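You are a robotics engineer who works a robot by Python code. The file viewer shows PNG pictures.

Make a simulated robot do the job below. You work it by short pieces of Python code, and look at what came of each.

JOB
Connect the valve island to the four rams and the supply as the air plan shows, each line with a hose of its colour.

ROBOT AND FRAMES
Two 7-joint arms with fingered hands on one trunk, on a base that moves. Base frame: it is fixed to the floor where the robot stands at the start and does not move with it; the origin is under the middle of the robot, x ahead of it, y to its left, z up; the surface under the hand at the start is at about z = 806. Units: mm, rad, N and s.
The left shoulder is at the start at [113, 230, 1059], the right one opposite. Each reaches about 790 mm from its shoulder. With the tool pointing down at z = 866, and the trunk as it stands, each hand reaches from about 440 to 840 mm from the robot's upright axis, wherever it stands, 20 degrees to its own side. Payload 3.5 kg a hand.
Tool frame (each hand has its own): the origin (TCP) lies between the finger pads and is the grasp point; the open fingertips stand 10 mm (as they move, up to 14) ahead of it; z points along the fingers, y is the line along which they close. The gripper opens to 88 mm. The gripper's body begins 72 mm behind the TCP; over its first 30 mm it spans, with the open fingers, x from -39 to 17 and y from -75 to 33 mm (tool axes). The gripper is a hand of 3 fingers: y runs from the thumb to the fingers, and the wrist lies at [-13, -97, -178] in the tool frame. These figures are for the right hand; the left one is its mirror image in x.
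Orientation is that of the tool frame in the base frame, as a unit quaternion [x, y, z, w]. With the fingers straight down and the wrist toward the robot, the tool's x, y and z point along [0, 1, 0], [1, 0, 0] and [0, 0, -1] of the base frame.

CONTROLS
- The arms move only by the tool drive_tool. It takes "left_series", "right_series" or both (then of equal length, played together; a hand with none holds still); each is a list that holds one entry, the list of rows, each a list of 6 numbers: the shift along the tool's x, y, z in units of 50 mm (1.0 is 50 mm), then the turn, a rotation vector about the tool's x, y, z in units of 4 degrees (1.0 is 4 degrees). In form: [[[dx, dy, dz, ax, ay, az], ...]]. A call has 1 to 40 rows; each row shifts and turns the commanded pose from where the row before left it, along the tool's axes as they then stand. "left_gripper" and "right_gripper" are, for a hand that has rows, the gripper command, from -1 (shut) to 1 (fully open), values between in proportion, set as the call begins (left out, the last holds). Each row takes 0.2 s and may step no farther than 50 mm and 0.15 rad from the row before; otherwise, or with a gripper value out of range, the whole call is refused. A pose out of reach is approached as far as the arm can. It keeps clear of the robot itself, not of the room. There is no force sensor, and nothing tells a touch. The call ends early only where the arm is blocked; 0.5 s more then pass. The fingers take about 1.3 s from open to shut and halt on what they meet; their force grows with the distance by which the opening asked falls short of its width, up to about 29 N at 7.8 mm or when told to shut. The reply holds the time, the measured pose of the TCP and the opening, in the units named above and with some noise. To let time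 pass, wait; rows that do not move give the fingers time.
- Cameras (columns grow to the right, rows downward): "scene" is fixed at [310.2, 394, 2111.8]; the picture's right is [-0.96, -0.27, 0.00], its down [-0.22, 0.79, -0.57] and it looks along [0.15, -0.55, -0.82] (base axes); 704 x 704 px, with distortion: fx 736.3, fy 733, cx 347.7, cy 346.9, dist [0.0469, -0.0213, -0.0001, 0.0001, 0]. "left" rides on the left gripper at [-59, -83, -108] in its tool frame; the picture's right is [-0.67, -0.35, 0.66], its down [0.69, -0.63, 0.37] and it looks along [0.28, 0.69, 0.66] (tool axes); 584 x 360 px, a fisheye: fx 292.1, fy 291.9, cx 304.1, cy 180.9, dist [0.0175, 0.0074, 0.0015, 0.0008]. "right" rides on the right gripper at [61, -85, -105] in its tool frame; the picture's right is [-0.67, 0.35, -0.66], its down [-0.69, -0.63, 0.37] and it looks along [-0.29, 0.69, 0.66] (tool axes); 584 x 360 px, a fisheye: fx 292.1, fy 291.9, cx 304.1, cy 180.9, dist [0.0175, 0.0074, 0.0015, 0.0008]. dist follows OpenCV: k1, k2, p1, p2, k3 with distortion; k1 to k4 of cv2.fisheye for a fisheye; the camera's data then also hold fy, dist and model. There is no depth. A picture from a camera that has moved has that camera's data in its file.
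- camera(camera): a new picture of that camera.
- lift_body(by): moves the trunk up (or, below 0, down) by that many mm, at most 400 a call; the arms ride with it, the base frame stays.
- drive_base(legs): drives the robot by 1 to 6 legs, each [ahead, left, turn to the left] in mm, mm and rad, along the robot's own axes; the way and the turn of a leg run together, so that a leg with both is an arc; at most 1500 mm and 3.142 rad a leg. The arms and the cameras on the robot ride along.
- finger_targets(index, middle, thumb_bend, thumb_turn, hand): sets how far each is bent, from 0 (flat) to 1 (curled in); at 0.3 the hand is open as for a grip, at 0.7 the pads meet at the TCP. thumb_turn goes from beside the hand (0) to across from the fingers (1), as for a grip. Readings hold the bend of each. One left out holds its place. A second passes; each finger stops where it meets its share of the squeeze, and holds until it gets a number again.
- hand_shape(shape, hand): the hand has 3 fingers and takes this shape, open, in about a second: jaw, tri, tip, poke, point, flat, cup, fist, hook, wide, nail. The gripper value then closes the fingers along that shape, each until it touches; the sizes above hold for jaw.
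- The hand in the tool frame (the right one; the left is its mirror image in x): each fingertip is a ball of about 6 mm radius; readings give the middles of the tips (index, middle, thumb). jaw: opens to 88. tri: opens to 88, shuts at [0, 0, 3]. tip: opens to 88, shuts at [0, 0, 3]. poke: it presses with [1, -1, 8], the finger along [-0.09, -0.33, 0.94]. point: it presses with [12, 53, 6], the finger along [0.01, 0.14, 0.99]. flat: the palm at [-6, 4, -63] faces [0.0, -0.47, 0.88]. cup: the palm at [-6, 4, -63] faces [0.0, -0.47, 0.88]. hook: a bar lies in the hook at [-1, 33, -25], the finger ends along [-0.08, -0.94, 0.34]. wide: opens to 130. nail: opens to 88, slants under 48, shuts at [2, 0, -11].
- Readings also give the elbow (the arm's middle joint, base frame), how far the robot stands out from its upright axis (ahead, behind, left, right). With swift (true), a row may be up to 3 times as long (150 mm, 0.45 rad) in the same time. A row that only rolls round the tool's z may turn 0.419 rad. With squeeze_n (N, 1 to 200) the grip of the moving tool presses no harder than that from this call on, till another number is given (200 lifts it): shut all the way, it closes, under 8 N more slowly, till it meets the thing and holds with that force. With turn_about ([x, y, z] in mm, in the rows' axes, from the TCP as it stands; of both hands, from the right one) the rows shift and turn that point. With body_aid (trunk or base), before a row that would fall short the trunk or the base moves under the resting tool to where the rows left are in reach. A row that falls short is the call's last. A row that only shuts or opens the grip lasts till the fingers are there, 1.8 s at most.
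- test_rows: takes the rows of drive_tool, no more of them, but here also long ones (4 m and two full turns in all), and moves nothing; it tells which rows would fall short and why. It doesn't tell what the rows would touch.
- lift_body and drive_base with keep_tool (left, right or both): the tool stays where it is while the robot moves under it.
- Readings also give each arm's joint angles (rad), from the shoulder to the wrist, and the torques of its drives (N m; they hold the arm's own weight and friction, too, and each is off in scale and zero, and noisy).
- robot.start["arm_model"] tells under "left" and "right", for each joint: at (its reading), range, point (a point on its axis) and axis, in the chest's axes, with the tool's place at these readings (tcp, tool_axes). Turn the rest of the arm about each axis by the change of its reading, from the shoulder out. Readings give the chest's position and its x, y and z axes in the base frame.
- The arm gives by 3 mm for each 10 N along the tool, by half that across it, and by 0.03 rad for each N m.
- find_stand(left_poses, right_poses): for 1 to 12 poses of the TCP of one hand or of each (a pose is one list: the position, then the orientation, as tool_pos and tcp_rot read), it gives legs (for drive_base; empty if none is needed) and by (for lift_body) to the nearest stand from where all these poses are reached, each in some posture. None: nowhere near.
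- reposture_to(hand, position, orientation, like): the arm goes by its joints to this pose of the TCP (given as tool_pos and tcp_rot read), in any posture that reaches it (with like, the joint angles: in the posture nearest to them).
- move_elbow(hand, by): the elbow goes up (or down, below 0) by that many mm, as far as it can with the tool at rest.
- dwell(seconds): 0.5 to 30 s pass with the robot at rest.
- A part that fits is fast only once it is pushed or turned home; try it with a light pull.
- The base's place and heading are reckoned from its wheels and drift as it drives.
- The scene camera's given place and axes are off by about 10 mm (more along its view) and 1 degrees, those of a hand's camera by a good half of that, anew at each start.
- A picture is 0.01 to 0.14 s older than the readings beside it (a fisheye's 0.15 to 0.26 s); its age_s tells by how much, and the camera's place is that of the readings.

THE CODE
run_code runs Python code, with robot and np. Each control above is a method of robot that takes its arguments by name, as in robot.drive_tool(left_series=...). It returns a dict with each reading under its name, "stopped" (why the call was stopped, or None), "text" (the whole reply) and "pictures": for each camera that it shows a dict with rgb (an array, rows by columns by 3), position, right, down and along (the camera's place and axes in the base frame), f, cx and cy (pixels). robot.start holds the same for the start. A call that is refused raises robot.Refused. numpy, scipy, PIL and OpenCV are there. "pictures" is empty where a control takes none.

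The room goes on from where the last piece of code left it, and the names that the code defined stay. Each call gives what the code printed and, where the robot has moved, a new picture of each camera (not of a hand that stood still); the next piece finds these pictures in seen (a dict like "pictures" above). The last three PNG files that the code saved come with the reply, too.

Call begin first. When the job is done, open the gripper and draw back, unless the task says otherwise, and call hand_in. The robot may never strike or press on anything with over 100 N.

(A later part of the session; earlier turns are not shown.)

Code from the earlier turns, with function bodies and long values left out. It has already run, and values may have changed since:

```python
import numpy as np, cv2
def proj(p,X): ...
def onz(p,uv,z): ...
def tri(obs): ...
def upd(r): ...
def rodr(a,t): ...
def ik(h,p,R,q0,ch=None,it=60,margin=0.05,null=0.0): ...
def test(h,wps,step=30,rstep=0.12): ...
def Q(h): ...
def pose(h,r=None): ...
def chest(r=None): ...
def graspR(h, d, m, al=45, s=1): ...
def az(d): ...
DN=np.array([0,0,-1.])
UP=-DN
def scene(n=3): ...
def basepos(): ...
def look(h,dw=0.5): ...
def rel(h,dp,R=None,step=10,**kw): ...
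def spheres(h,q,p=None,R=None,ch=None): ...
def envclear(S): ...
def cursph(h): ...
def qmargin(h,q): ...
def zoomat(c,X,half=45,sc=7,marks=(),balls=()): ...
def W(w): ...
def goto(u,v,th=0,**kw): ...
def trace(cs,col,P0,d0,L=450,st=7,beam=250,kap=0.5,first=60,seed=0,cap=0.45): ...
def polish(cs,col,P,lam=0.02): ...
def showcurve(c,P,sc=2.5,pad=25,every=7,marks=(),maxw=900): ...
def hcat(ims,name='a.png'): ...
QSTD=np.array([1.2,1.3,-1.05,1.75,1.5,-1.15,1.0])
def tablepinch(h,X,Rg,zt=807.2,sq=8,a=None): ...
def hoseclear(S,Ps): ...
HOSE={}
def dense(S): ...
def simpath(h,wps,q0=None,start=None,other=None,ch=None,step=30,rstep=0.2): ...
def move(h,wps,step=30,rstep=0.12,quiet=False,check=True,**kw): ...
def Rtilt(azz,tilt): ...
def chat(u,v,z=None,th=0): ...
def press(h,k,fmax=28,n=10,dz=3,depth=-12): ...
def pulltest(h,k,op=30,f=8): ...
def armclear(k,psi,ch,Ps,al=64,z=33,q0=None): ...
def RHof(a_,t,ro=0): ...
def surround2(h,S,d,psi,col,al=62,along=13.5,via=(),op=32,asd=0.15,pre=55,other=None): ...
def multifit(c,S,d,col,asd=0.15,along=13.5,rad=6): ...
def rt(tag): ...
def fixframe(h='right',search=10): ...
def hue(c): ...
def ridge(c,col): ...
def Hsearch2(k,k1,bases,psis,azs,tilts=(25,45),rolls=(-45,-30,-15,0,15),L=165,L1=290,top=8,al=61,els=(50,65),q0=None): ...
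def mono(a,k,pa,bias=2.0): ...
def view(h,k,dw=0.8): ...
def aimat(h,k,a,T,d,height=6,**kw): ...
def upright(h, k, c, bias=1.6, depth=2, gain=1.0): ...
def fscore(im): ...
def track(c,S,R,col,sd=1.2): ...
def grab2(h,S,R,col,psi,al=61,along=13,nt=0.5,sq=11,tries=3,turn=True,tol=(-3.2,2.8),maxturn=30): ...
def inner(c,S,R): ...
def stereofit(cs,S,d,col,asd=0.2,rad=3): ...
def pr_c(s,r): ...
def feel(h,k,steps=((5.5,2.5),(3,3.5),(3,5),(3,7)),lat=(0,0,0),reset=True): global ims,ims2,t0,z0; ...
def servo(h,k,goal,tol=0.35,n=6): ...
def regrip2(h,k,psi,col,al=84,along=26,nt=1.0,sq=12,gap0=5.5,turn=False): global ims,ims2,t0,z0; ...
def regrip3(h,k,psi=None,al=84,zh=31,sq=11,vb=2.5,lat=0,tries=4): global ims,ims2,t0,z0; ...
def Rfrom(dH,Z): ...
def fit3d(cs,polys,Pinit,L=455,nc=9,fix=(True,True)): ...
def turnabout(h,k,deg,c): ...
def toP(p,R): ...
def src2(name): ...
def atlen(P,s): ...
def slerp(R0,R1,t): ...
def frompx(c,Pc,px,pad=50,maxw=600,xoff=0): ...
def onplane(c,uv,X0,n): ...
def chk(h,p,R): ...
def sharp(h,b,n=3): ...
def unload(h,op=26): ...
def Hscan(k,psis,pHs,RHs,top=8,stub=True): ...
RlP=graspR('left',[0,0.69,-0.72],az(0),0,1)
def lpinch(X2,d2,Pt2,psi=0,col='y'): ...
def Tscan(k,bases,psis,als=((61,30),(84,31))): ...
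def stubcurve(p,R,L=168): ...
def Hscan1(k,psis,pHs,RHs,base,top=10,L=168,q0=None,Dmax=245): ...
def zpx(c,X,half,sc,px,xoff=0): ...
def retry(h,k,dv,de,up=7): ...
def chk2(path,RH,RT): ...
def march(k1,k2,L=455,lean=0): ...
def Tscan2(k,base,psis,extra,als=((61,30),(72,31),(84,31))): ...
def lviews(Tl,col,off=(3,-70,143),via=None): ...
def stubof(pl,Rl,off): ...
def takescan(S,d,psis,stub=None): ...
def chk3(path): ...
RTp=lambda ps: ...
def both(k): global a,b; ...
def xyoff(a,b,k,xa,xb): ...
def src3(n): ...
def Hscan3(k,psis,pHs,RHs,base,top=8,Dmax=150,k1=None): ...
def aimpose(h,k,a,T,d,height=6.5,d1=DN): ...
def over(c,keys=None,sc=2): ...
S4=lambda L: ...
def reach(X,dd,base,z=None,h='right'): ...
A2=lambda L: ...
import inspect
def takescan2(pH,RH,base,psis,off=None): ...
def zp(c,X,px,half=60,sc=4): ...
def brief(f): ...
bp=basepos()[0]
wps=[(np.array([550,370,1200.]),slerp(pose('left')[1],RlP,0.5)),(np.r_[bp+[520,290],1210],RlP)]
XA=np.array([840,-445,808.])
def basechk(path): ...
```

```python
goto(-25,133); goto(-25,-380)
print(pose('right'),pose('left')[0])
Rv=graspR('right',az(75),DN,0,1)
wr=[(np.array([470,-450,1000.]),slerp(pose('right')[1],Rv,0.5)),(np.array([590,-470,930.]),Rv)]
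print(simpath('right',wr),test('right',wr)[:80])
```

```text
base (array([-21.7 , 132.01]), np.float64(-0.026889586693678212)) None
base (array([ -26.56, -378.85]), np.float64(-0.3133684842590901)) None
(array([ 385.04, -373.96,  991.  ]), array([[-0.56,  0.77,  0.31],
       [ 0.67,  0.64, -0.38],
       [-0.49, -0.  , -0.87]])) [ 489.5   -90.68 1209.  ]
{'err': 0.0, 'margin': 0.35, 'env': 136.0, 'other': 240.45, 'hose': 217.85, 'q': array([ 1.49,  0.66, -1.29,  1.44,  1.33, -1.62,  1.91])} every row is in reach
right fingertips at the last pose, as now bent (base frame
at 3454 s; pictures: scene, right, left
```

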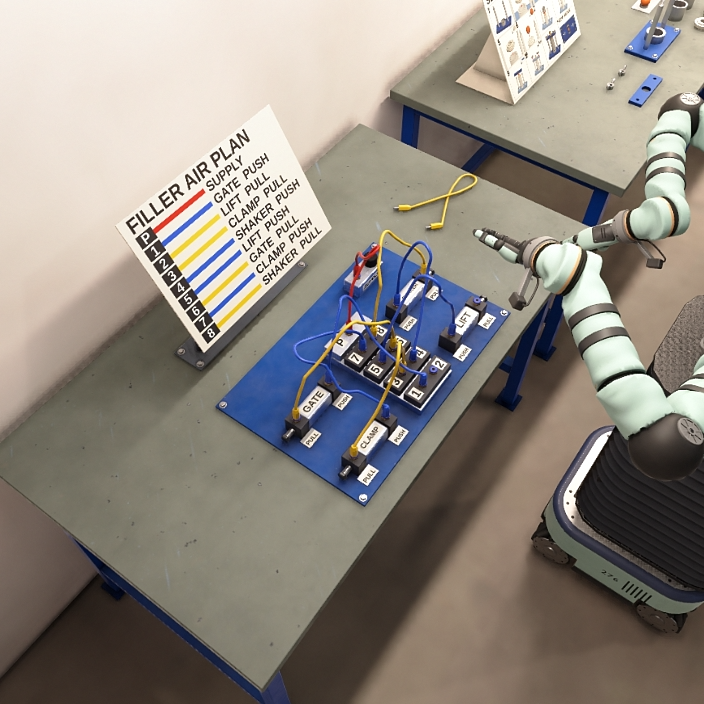

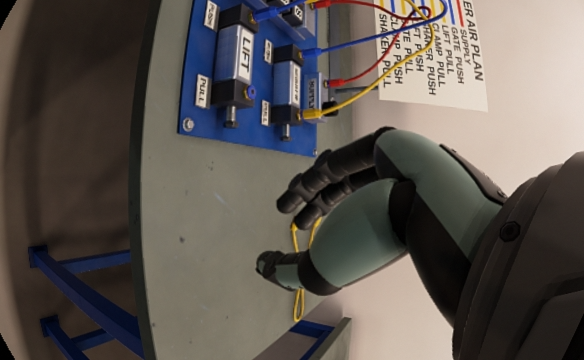

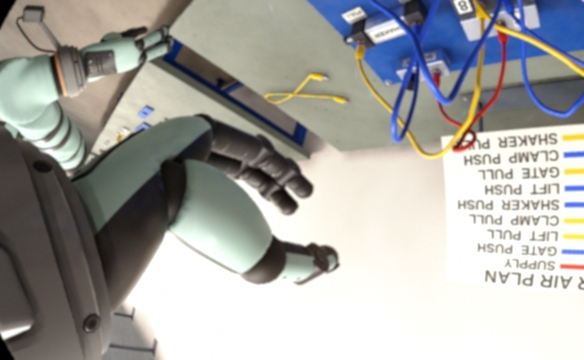

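```python
wr=[(np.array([470,-470,1000.]),slerp(pose('right')[1],Rv,0.5)),(np.array([580,-520,935.]),Rv)]
move('right',wr,step=22)
basechk([(40,-380),(112,-380)])
goto(112,-380)
_=None
a1=look('right',0.8)
print(pose('right')[0])
hcat([cv2.resize(a1['rgb'],None,fx=2,fy=2,interpolation=cv2.INTER_CUBIC)])
```

```text
right at [ 581.33 -521.38  936.1 ] err [ 1.33 -1.38  1.1 ] rot 0.5 w 24.5 margin 0.94
(40, -380) [((98, '4'), 313), ((232, '8'), 124)]
(112, -380) [((78, '4'), 256), ((216, '8'), 124)]
base (array([ 106.17, -379.62]), np.float64(-0.026889586693678212)) None
[ 719.49 -518.97  936.1 ]
at 3460 s; pictures: scene, right, left, a.png
```

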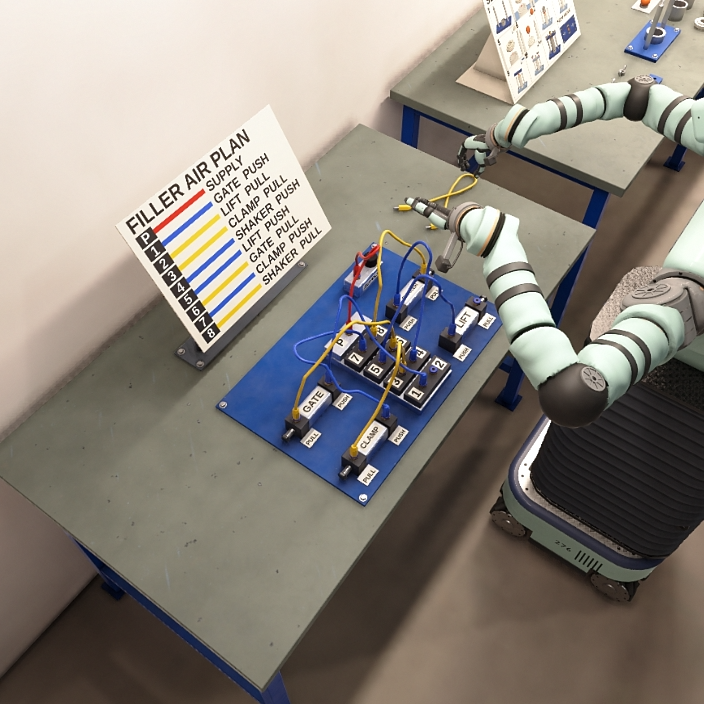

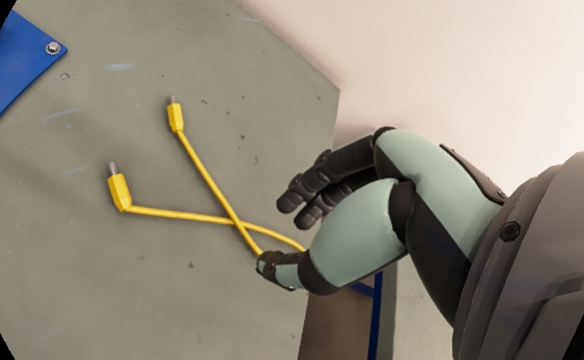

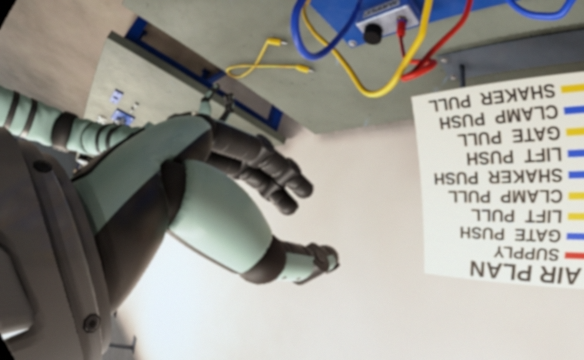

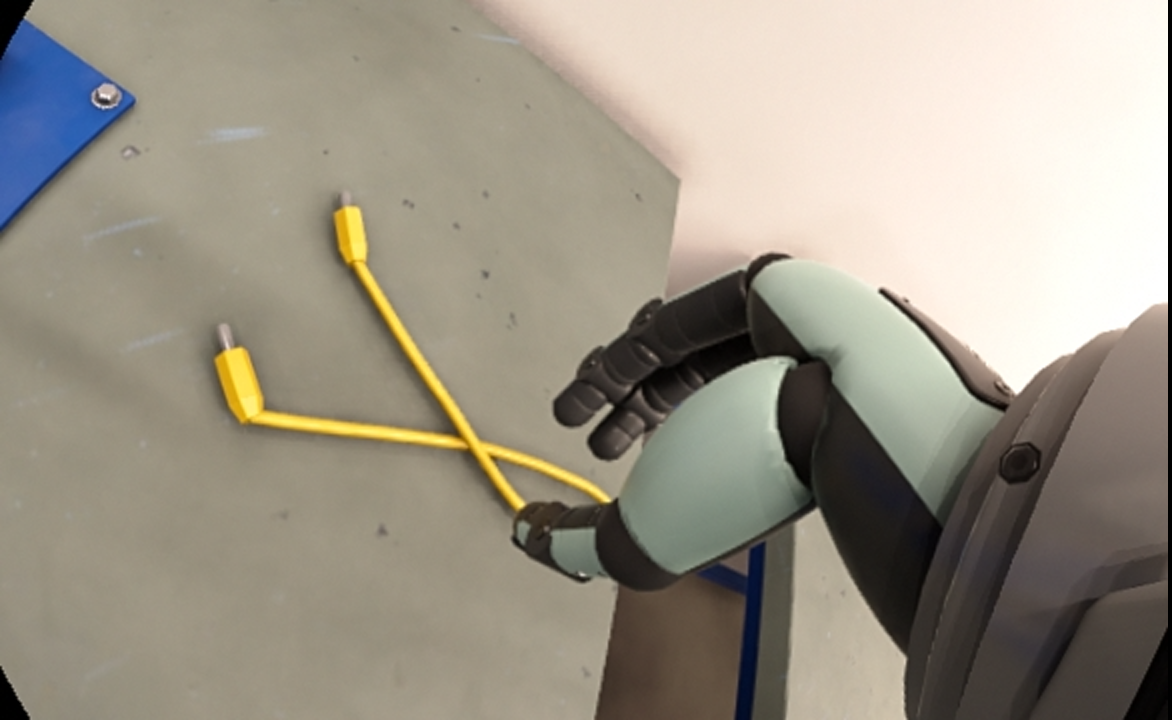

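```python
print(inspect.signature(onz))
PA=[onz(a1,A2(p),808) for p in [(345,197),(350,232),(356,261),(470,443),(224,329),(250,415)]]
for p in PA: print(np.round(p,1))
basechk([(112,-300),(115,-210)])
goto(116,-215,keep_tool='right')
print(pose('right')[0],pose('left')[0],Q('right'))
```

```text
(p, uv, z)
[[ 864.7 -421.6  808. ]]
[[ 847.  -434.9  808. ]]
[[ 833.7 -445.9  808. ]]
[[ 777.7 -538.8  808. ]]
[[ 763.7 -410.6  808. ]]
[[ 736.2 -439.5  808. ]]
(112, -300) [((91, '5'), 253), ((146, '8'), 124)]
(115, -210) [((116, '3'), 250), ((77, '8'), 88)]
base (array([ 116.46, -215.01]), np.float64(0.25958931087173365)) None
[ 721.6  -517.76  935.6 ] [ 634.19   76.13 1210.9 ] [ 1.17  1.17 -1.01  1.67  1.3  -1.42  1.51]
at 3464 s; pictures: scene, left
```

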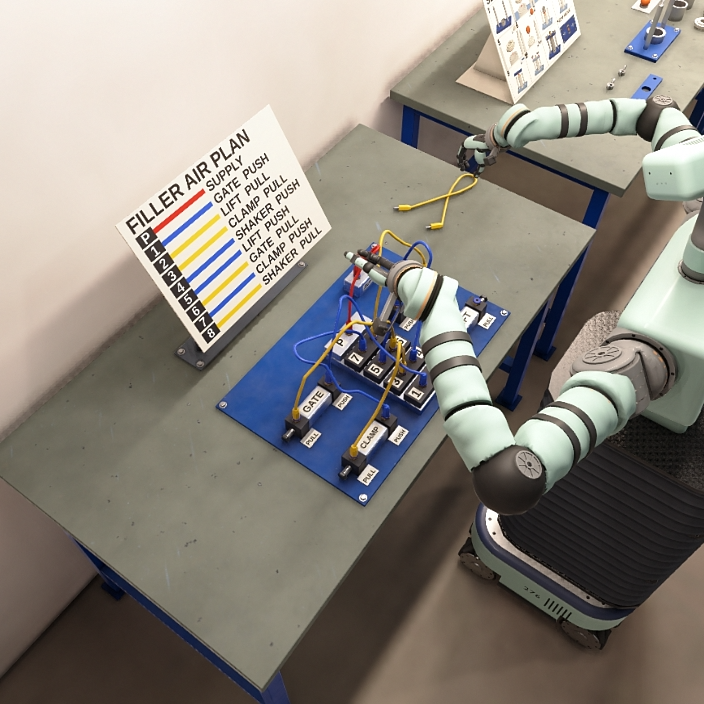

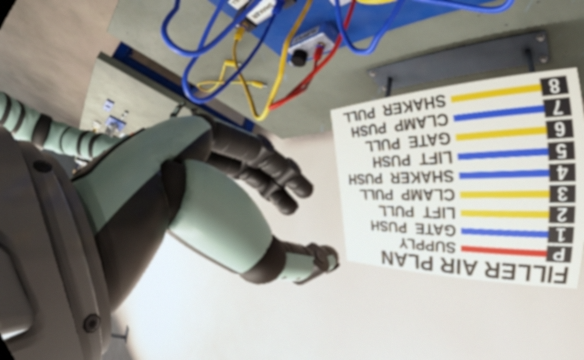

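```python
r=upd(robot.lift_body(by=-80,keep_tool='both')); print(r['stopped'],chest()[0],pose('left')[0],pose('right')[0],qmargin('left',Q('left')))
XA=np.array([847,-435,808.]); Rg=graspR('right',az(47),DN,0,1)
wr=[(np.array([800,-470,900.]),graspR('right',az(58),DN,0,1)),(XA+[0,0,50],Rg),(XA,Rg)]
print(simpath('right',wr),test('right',wr)[:200])
brief(tablepinch)
```

```text
None [ 163.02 -216.33 1070.5 ] [ 633.61   74.53 1212.4 ] [ 720.05 -517.91  936.9 ] 0.4062699999999997
{'err': 0.0, 'margin': 0.78, 'env': 14.0, 'other': 366.89, 'hose': 128.54, 'q': array([ 1.52,  0.6 , -1.16,  0.88,  1.24, -1.61,  1.92])} every row is in reach
right fingertips at the last pose, as now bent (base frame): [[565.0, -988.0, 801.0], [551.0, -994.0, 802.0], [541.0, -958.0, 804.0]]
tablepinch : np r_ X None 2 BINARY_S zt BUILD_TU [] Rg PIN @ - ->pg, a; COPY TO_BOOL to L1 look + NULL h () ->a; pose + NULL h () 0 [] a 'fp' [] - ->off; move + NULL h, pg off + BUILD_LI (0, 0, 30) LIST_EXT + Rg BUILD_TU pg, off + BUILD_LI (0, 0, 12) LIST_EXT + Rg BUILD_TU BUILD_LI 15 True ('step', 'quiet') () look + NULL h () ->a; settle + NULL h, pg BUILD_LI (0, 0, 3.5) LIST_EXT + Rg, a 1.0 2 ('tol', 'n') () ->a; tq + NULL h () ->t0; zrow + NULL h, pg a 'fp' [] - 2 () look + NULL h () ->a; force + NULL h, t0 () ->F; print + NULL 'down' a 'fp' [] pg - 'F' F 'tipz' tipz + NULL a () () F 2 [] 0.8 bool(<) to L2 a 'fp' [] 2 [] pg 2 [] - -0.8 bool(>) to L2 zrow + NULL h BUILD_LI (0, 0, -1.2) LIST_EXT 1 () look + NULL h () ->a; force + NULL h, t0 () ->F; print + NULL 'down' a 'fp' [] pg - 'F' F () zoom + NULL a 4 () ->i1; drive + NULL h 0 BUILD_LI 6 * BUILD_LI -1 sq ('grip', 'squeeze_n') () look + NULL h () ->a; print + NULL 'tips' a 'tips' [] ravel + NULL|self () () a, i1 zoom + NULL a 4 () BUILD_LI BUILD_TU RETURN_V
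at 3466 s; pictures: scene
```

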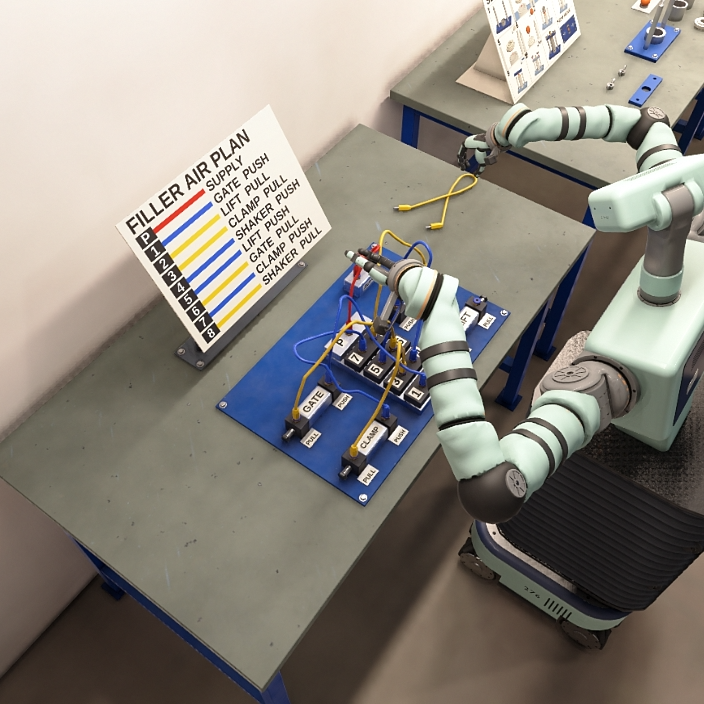

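```python
Rg=graspR('right',az(41),DN,0,1)
wr=[(np.array([800,-470,900.]),graspR('right',az(55),DN,0,1)),(XA+[0,0,45],Rg)]
print(simpath('right',wr+[(XA,Rg)]))
move('right',wr,step=20,grip=W(28),squeeze_n=200)
a1=look('right',0.8)
print(a1['fp'],proj(a1,XA))
hcat([zoomat(a1,XA,60,7,marks=[XA,XA+az(38)*22,XA-az(38)*17])])
```

```text
{'err': 0.0, 'margin': 0.76, 'env': 14.0, 'other': 366.79, 'hose': 125.53, 'q': array([ 1.54,  0.55, -1.18,  0.8 ,  1.27, -1.66,  2.01])}
right at [ 848.5  -436.56  850.8 ] err [ 1.5  -1.56 -2.2 ] rot 0.3 w 27.6 margin 0.85
[ 848.31 -434.82  851.19] [[246.68 252.1 ]]
at 3469 s; pictures: scene, right, a.png
```

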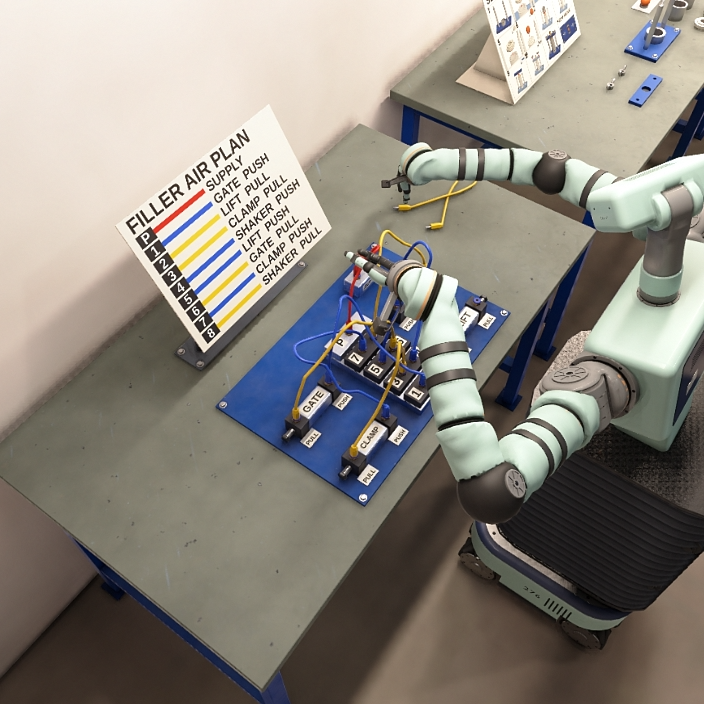

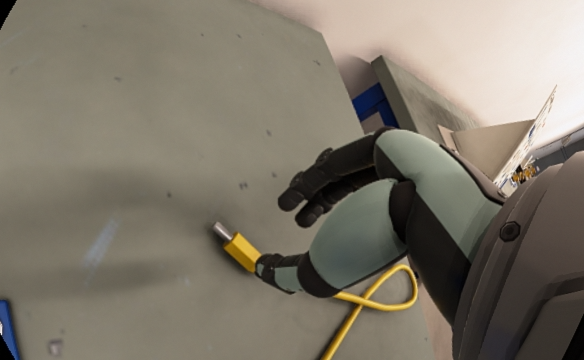

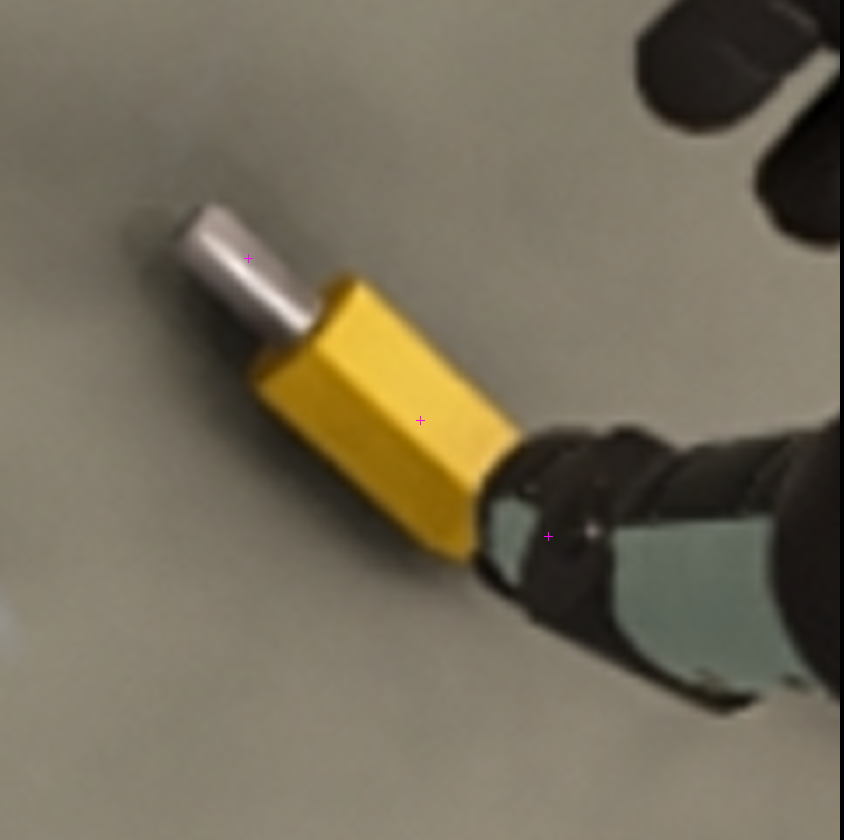

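```python
p1=onz(a1,zp(a1,XA,(303,330),60,7),808)[0]; p2=onz(a1,zp(a1,XA,(480,497),60,7),808)[0]; p0=onz(a1,zp(a1,XA,(200,225),60,7),808)[0]
print(p0,p1,p2,np.degrees(np.arctan2(*(p0-p2)[[1,0]])),np.linalg.norm(p1-p2))
XA=(p1+p2)/2
a,imsP=tablepinch('right',XA,Rg,zt=807.8,sq=10,a=a1)
hcat(imsP)
```

```text
[ 867.89 -417.38  808.  ] [ 857.11 -425.22  808.  ] [ 838.77 -439.22  808.  ] 36.86953680616121 23.07682989983085
down [ 0.21 -0.44 -1.24] F [0.86 0.06 0.45] tipz [805.04 805.62 807.5 ]
tips [  7.5   9.7   3.4  -8.3   9.8   3.4   0.6 -13.    2.7]
at 3476 s; pictures: scene, right, a.png
```

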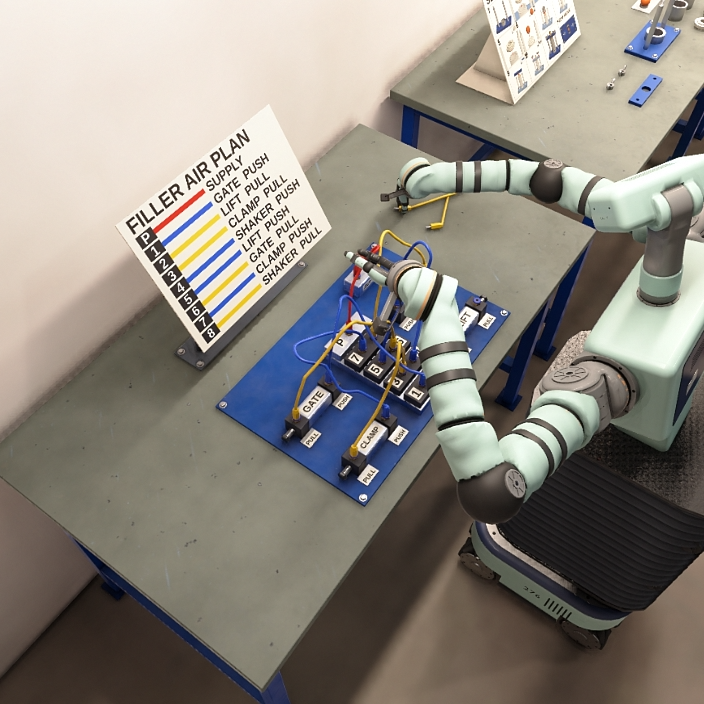

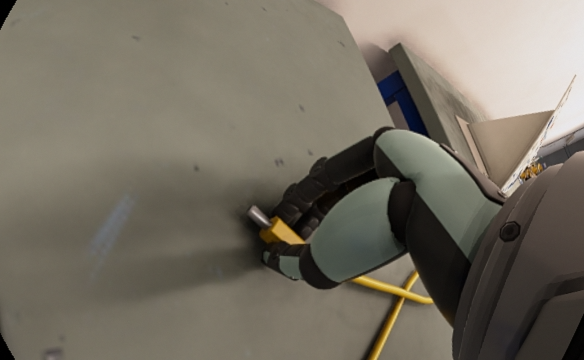

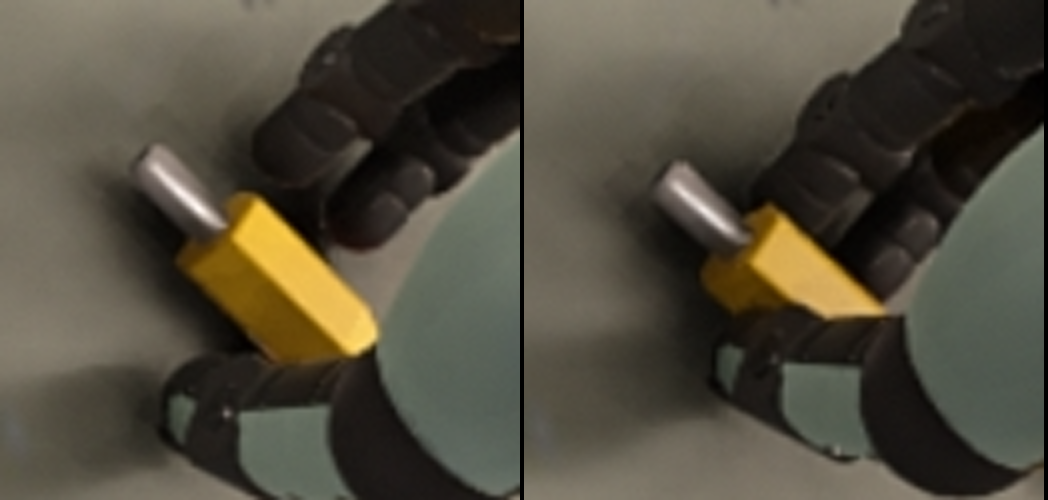

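```python
p,R=pose('right')
RG=lambda a_,t=0: rodr(np.cross(az(a_),UP),np.radians(t))@graspR('right',az(a_),DN,0,1)
move('right',[(p+[0,0,25],R)],step=6)
wr=[(p+[-10,-8,70],R),(np.array([770,-455,915.]),RG(62)),(np.array([670,-460,950.]),RG(88,10))]
print(simpath('right',wr))
move('right',wr,step=10)
a1=look('right',0.8); print(a1['tips'].ravel())
```

```text
right at [ 848.76 -432.94  835.6 ] err [0.  0.  1.2] rot 0.0 w 11.1 margin 0.83
{'err': 0.0, 'margin': 0.47, 'env': 63.44, 'other': 366.87, 'hose': 140.13, 'q': array([ 1.28,  1.45, -0.83,  2.04,  1.62, -1.39,  1.48])}
right at [ 670.32 -459.33  950.4 ] err [0.32 0.67 0.4 ] rot 0.2 w 11.2 margin 0.46
[  7.5   9.7   3.4  -8.3   9.8   3.4  -0.8 -12.3   2. ]
at 3484 s; pictures: scene, right
```

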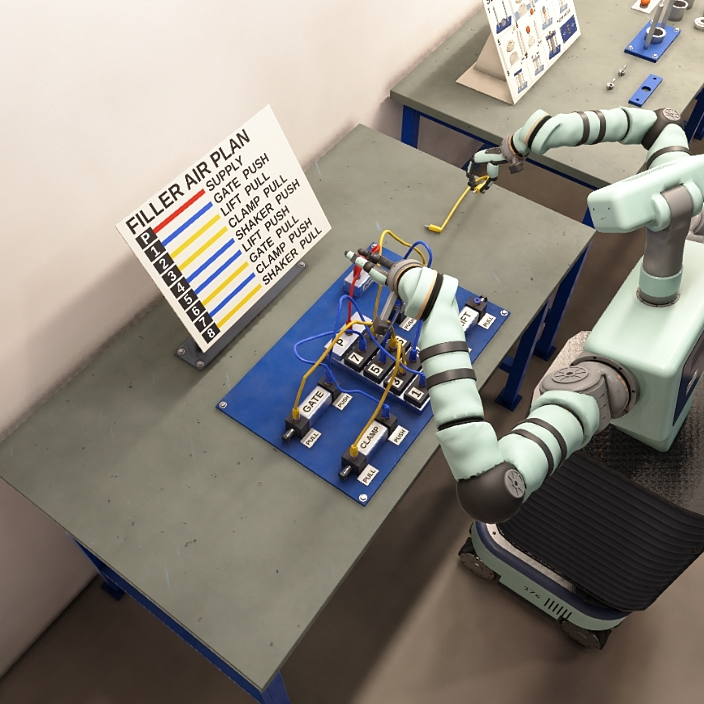

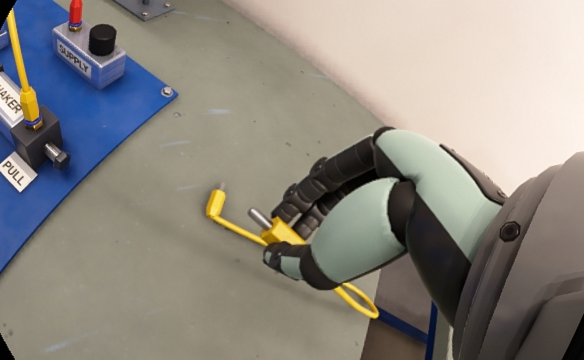

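```python
r=upd(robot.lift_body(by=85,keep_tool='both')); print(r['stopped'],chest()[0],pose('left')[0],pose('right')[0])
basechk([(80,-300),(50,-380),(20,-450)])
goto(20,-450,keep_tool='right')
print(pose('left')[0],pose('right')[0],Q('right'))
wr=[(np.array([665,-450,1060.]),RG(92,25)),(np.array([655,-440,1180.]),RG(95,40)),(np.array([645,-430,1300.]),RG(95,48))]
print(simpath('right',wr),test('right',wr)[:100])
```

```text
None [ 130.17 -217.19 1157.6 ] [ 635.73   74.56 1209.7 ] [ 669.21 -459.21  949.7 ]
(80, -300) [((88, '5'), 285), ((298, '8'), 138)]
(50, -380) [((92, '4'), 314), ((379, '8'), 138)]
(20, -450) [((120, '4'), 314), ((451, '8'), 145)]
base (array([  24.5, -450.8]), np.float64(-0.14148114571984297)) None
[ 541.58 -159.05 1210.2 ] [ 672.93 -456.87  950.7 ] [ 1.42  0.47 -1.02  1.22  1.22 -1.43  1.54]
{'err': 0.0, 'margin': 0.9, 'env': 182.49, 'other': 214.96, 'hose': 218.24, 'q': array([ 1.76,  0.59, -0.58,  1.1 ,  1.79, -1.49,  1.49])} every row is in reach
right fingertips at the last pose, as now bent (base frame): [[370.0, -896.0,
at 3491 s; pictures: scene, right, left
```

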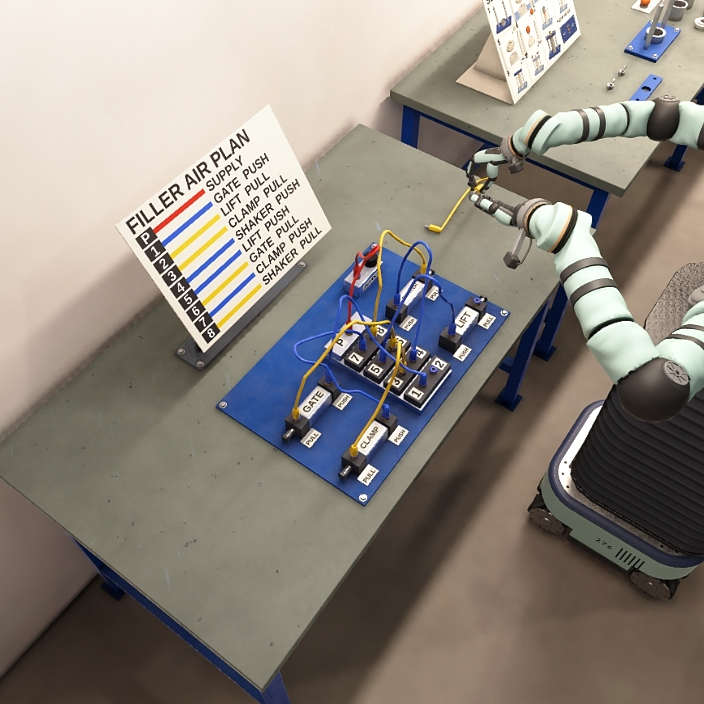

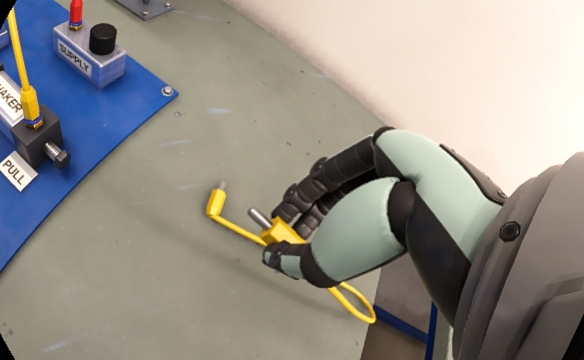

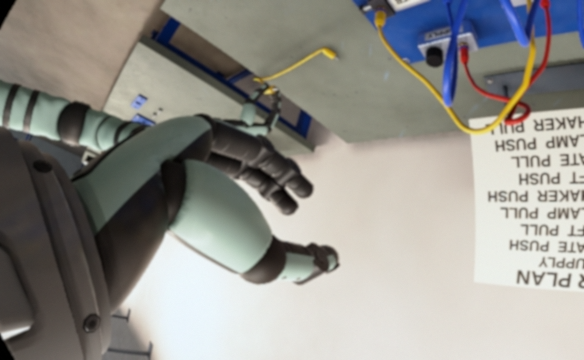

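```python
move('right',wr[:2],step=10)
a1=look('right',0.6); b1=look('left',0.5); print(a1['tips'].ravel())
move('right',wr[2:],step=8)
a2=look('right',2.0); b2=look('left',0.5); s=scene(1); print(a2['tips'].ravel())
hcat([a1['rgb'],b1['rgb']])
```

```text
right at [ 654.2  -439.39 1179.7 ] err [-0.8   0.61 -0.3 ] rot 0.3 w 10.4 margin 1.03
[  7.7   9.4   2.5  -6.9   9.2   3.2   0.4 -11.4   1.7]
right at [ 645.99 -432.19 1300.6 ] err [ 0.99 -2.19  0.6 ] rot 0.6 w 10.4 margin 1.01
[  8.5   9.7   3.7  -6.9   9.2   3.2   0.8 -12.5   2.5]
at 3505 s; pictures: scene, right, a.png
```

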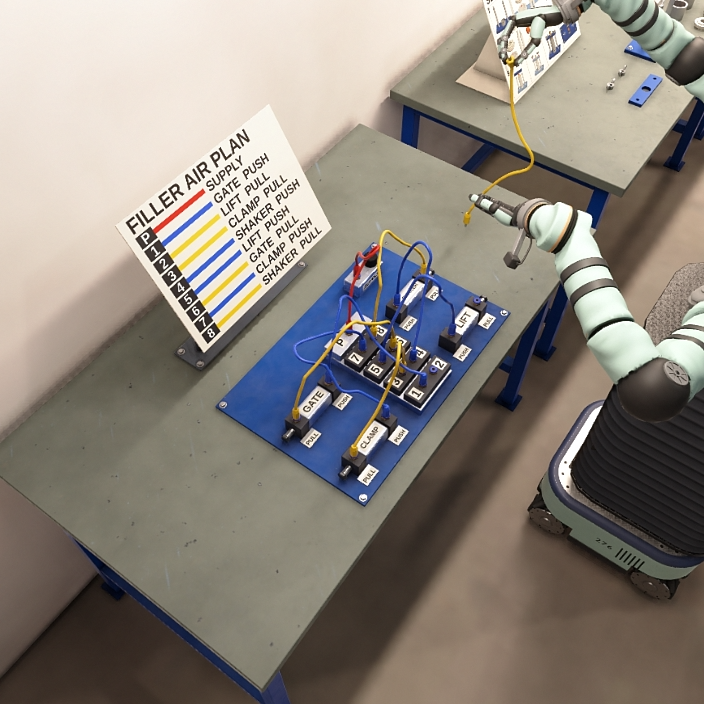

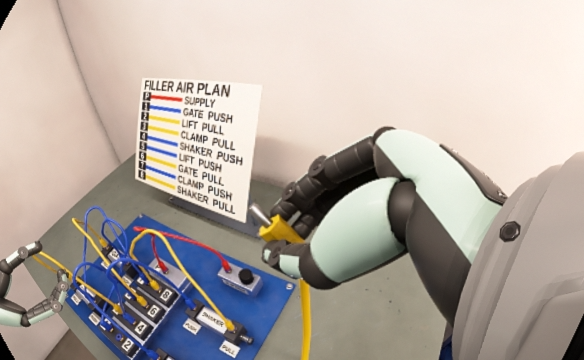

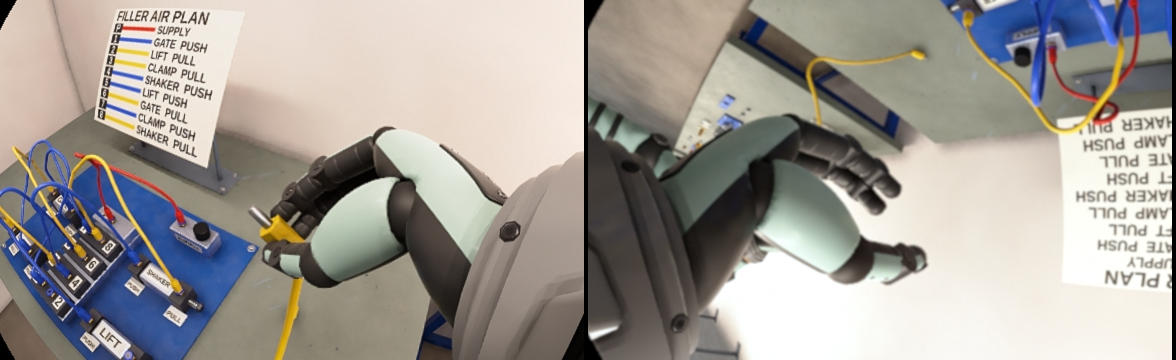

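```python
hcat([cv2.resize(s['rgb'][40:250,430:570],None,fx=4,fy=4,interpolation=cv2.INTER_CUBIC),cv2.resize(b2['rgb'][0:200,150:400],None,fx=4,fy=4,interpolation=cv2.INTER_CUBIC)])
```

```text
at 3505 s; pictures: a.png
```

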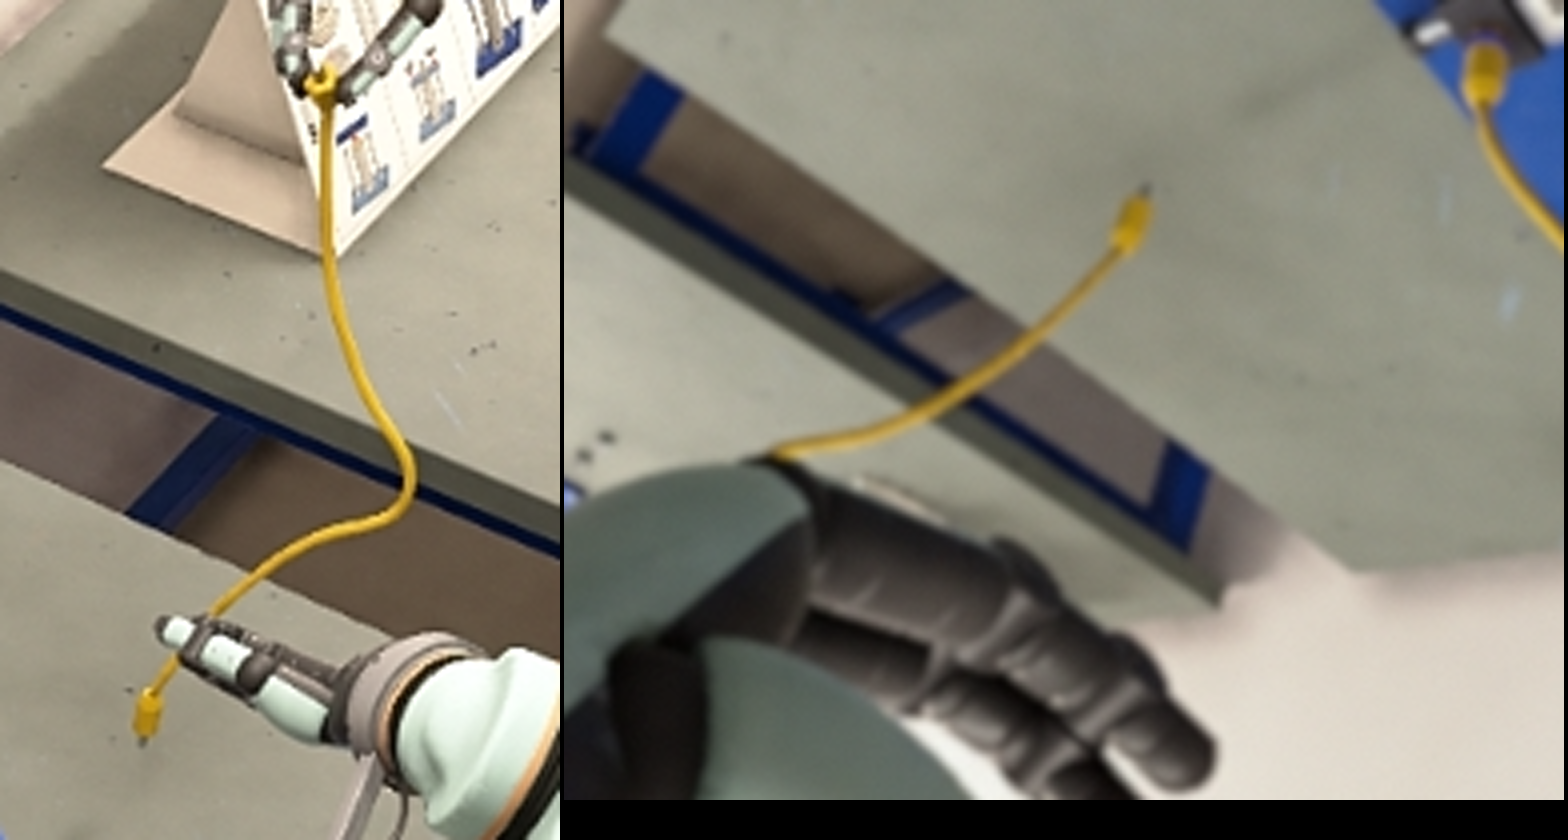

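```python
SC=lambda L:np.array(L,float)/4+[430,40]-0.375
LC=lambda L:(np.array(L,float)-[564,0])/4+[150,0]-0.375
o=tri([(s,SC((152,690))),(b2,LC((1122,252)))]); print(o); Tl=o[0]
print(tri([(s,SC((141,745))),(b2,LC((1148,186)))]))
brief(trace)
# epipolar pairing of the two polylines
ps_=SC([(152,690),(175,655),(215,612),(262,572),(310,540),(355,526),(395,514),(410,490),(402,450),(375,405),(350,355),(333,290),(326,220),(325,110)])
pl_=LC([(1122,252),(1080,297),(1030,345),(980,380),(920,415),(860,437),(780,455)])
def dens(P,n=200):
    s_=np.r_[0,np.cumsum(np.linalg.norm(np.diff(P,axis=0),axis=1))]; t=np.linspace(0,s_[-1],n); return np.c_[[np.interp(t,s_,P[:,i]) for i in range(P.shape[1])]].T
for q in pl_:
    best_=min([(np.abs(tri([(s,p),(b2,q)])[1]).sum(),tuple(tri([(s,p),(b2,q)])[0].round(0))) for p in dens(ps_,120)]); print(best_)
```

```text
(array([ 652.11, -400.81,  921.78]), array([-1.97,  1.71, -1.82,  0.85]))
(array([ 643.68, -384.21,  896.72]), array([-1.09,  1.51, -1.12,  0.87]))
trace : np random default_rng + NULL|self seed () ->rng; np asarray + NULL|self P0 float () ->P0; np repeat + NULL|self P0 (None, None) [] beam 0 () rng normal + NULL|self 0 1.5 beam 1 3 BUILD_TU () + ->paths; unit + NULL d0 () rng normal + NULL|self 0 np radians + NULL|self first () 2 / beam 3 BUILD_TU () + ->D, D; np linalg norm + NULL|self D 1 ('axis',) () None None BUILD_SL None BUILD_TU [] /= ->D; np zeros + NULL|self beam () ->sc; 24 ->m; range + NULL int + NULL L, st / () () GET_ITER EXTENDED to L4 ->k; np repeat + NULL|self D, m 0 () ->D0; D0 rng normal + NULL|self 0 0.17 D0 shape () + ->N; N np linalg norm + NULL|self N 1 ('axis',) () None None BUILD_SL None BUILD_TU [] /= ->N; np repeat + NULL|self paths None None BUILD_SL -1 BUILD_TU [] m 0 () ->A; A st N * + ->B; np repeat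 + NULL|self sc, m () kap N D0 - 2 ** sum + NULL|self 1 () * - np maximum + NULL|self 803 B None None BUILD_SL 2 BUILD_TU [] - 0 () 0.2 * - ->s; cs GET_ITER to L3 ->c; 0.5 rscore + NULL c col B () rscore + NULL c col 0.5 A B + * () + * ->v; s cap np tanh + NULL|self v cap / () * += ->s; to L2 END_FOR np argsort + NULL|self s UNARY_NE () None beam 3 * BINARY_S ->i; np unique + NULL|self np round + NULL|self np c_ B i [] 0.8 / N i [] 0.12 / BUILD_TU [] () 0 True ('axis', 'return_index') () UNPACK_S ->_; ->j; i np sort + NULL|self j () [] None beam BINARY_S ->i; np concatenate + NULL|self paths i m // [] B i [] None None BUILD_SL None BUILD_TU [] BUILD_LI 1 () ->paths; N i [] ->D; s i [] ->sc; EXTENDED to L1 END_FOR paths 0 [] ->P; P RETURN_V
(np.float64(6.360270033771741), (np.float64(652.0), np.float64(-401.0), np.float64(922.0)))
(np.float64(0.7464384123847623), (np.float64(638.0), np.float64(-391.0), np.float64(959.0)))
(np.float64(0.016417641689940865), (np.float64(626.0), np.float64(-395.0), np.float64(990.0)))
(np.float64(0.25208218768572976), (np.float64(616.0), np.float64(-404.0), np.float64(1011.0)))
(np.float64(0.5113309884818165), (np.float64(603.0), np.float64(-415.0), np.float64(1032.0)))
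(np.float64(0.009114437709698109), (np.float64(943.0), np.float64(-1280.0), np.float64(628.0)))
(np.float64(0.3842680205698059), (np.float64(630.0), np.float64(-623.0), np.float64(984.0)))
at 3505 s; pictures: none, as the robot has not moved
```

```python
rel('right',[50,-15,0],step=6)
Tl=Tl+[50,-15,0]
w1=[(np.array([520,-300,1170.]),RlP),(np.array([520,-370,1090.]),RlP)]
w2=[(np.array([525,-440,1050.]),RlP)]
print(simpath('left',w1+w2),test('left',w1+w2)[:60])
move('left',w1,step=20,grip=W(40),squeeze_n=200); b1=look('left',1.0)
move('left',w2,step=15); b2=look('left',1.0); s=scene(1); a1=look('right',0.5)
hcat([b1['rgb'],b2['rgb']])
```

```text
right at [ 695.62 -446.45 1300.3 ] err [-0.45  0.39 -0.5 ] rot 0.4 w 11.5 margin 0.67
{'err': 0.0, 'margin': 0.09, 'env': 191.33, 'other': 226.55, 'hose': 127.99, 'q': array([ 1.21,  0.7 , -1.06,  2.25,  0.76, -1.61, -0.53])} every row is in reach
left fingertips at the last pose, as n
left at [ 518.62 -370.68 1089.8 ] err [-1.38 -0.68 -0.2 ] rot 0.3 w 38.8 margin 0.10
left at [ 523.58 -439.97 1048.4 ] err [-1.42  0.03 -1.6 ] rot 0.3 w 38.8 margin 0.25
at 3516 s; pictures: scene, right, left, a.png
```

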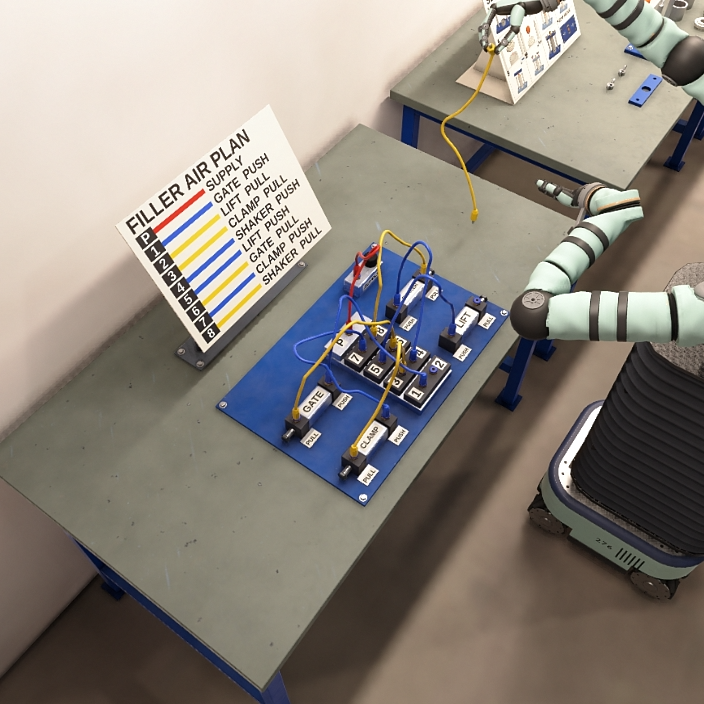

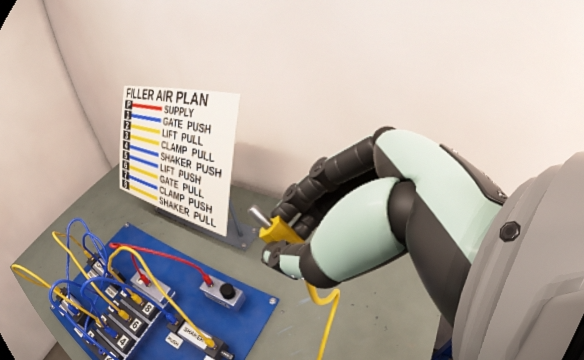

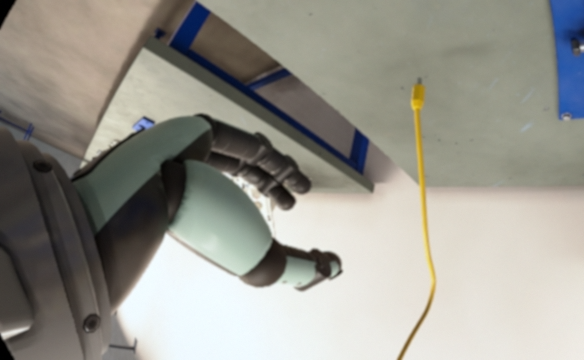

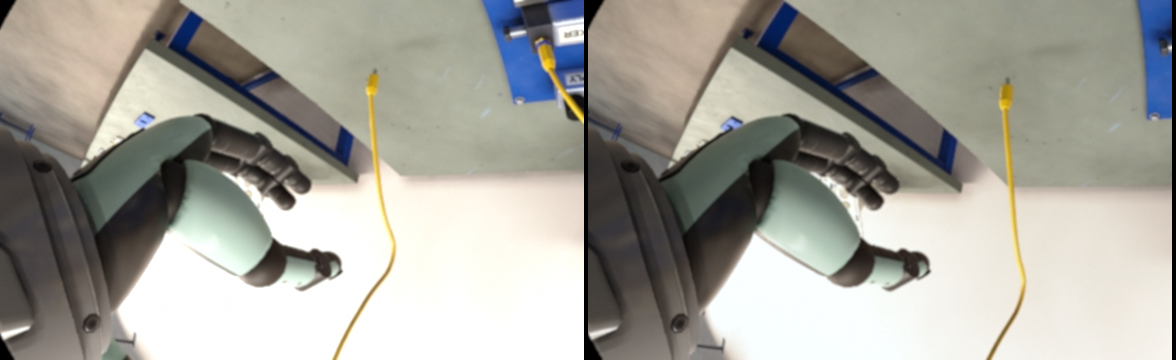

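```python
upd(robot.dwell(seconds=4)); b3=look('left',0.5); s2=scene(1)
cr=lambda c:cv2.resize(c['rgb'][30:240,420:540],None,fx=3,fy=3,interpolation=cv2.INTER_CUBIC)
cl=lambda c:cv2.resize(c['rgb'][60:360,340:480],None,fx=2,fy=2,interpolation=cv2.INTER_CUBIC)
hcat([cr(s),cr(s2),cl(b2),cl(b3)])
```

```text
at 3520 s; pictures: scene, a.png
```

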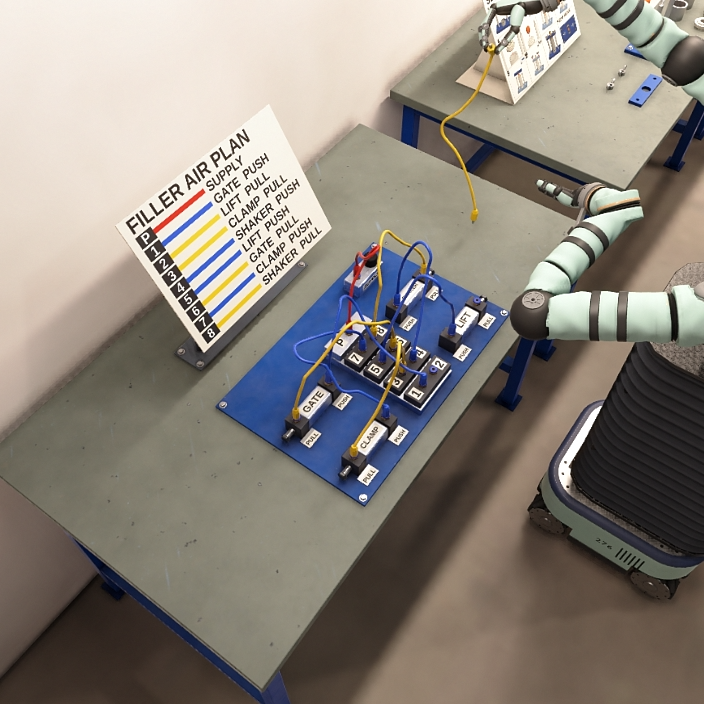

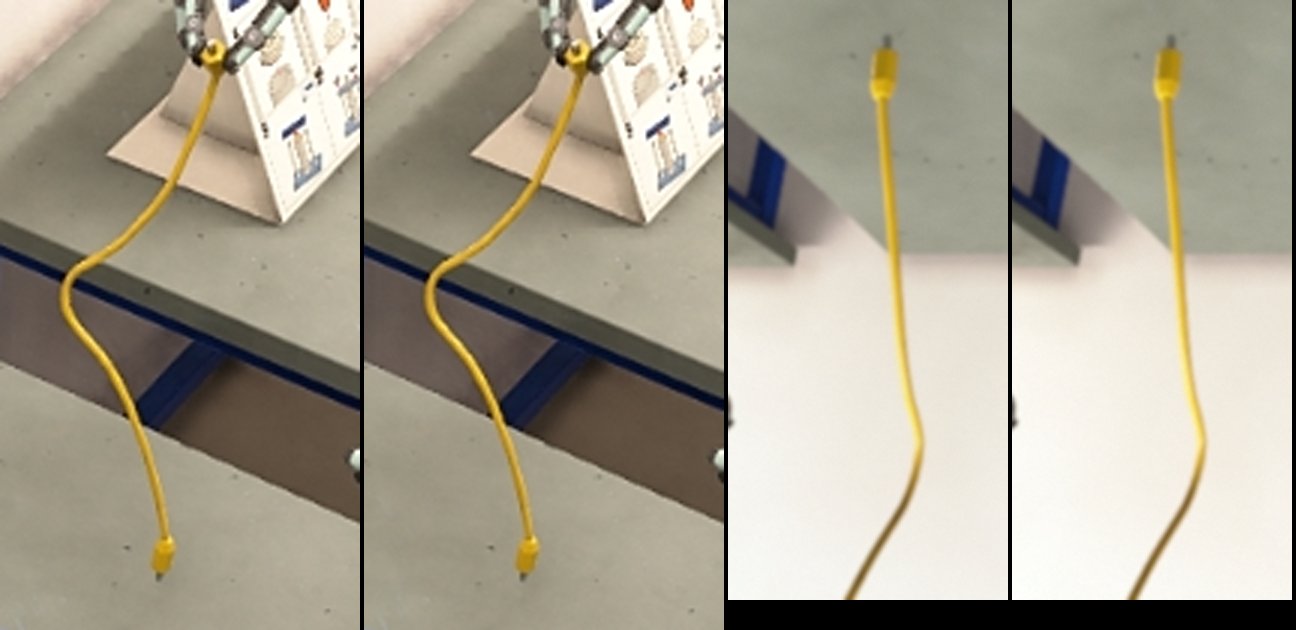

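```python
o=tri([(b1,(371.5,96.5)),(b3,(416.7,108.3)),(s2,(475,209))]); print(o); Tl=o[0]
Pt=trace([b1,b3,s2],'y',Tl,UP,L=420)
Pt=polish([b1,b3,s2],'y',Pt)
print(Pt[::4].round(0))
hcat([showcurve(b1,Pt,sc=2.2),showcurve(b3,Pt,sc=2.2),showcurve(s2,Pt,sc=3.5)])
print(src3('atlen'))
```

```text
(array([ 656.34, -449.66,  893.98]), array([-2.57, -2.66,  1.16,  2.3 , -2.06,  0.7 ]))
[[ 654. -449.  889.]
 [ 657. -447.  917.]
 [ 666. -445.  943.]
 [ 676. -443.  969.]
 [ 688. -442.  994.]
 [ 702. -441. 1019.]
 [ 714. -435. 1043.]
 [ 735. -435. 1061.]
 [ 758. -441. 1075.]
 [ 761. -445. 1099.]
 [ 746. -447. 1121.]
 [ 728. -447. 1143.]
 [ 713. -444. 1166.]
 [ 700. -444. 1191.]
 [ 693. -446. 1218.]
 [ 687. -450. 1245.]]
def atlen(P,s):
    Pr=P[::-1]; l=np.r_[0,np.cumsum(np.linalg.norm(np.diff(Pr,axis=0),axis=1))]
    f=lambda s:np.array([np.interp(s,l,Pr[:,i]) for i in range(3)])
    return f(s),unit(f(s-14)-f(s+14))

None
at 3520 s; pictures: a.png
```

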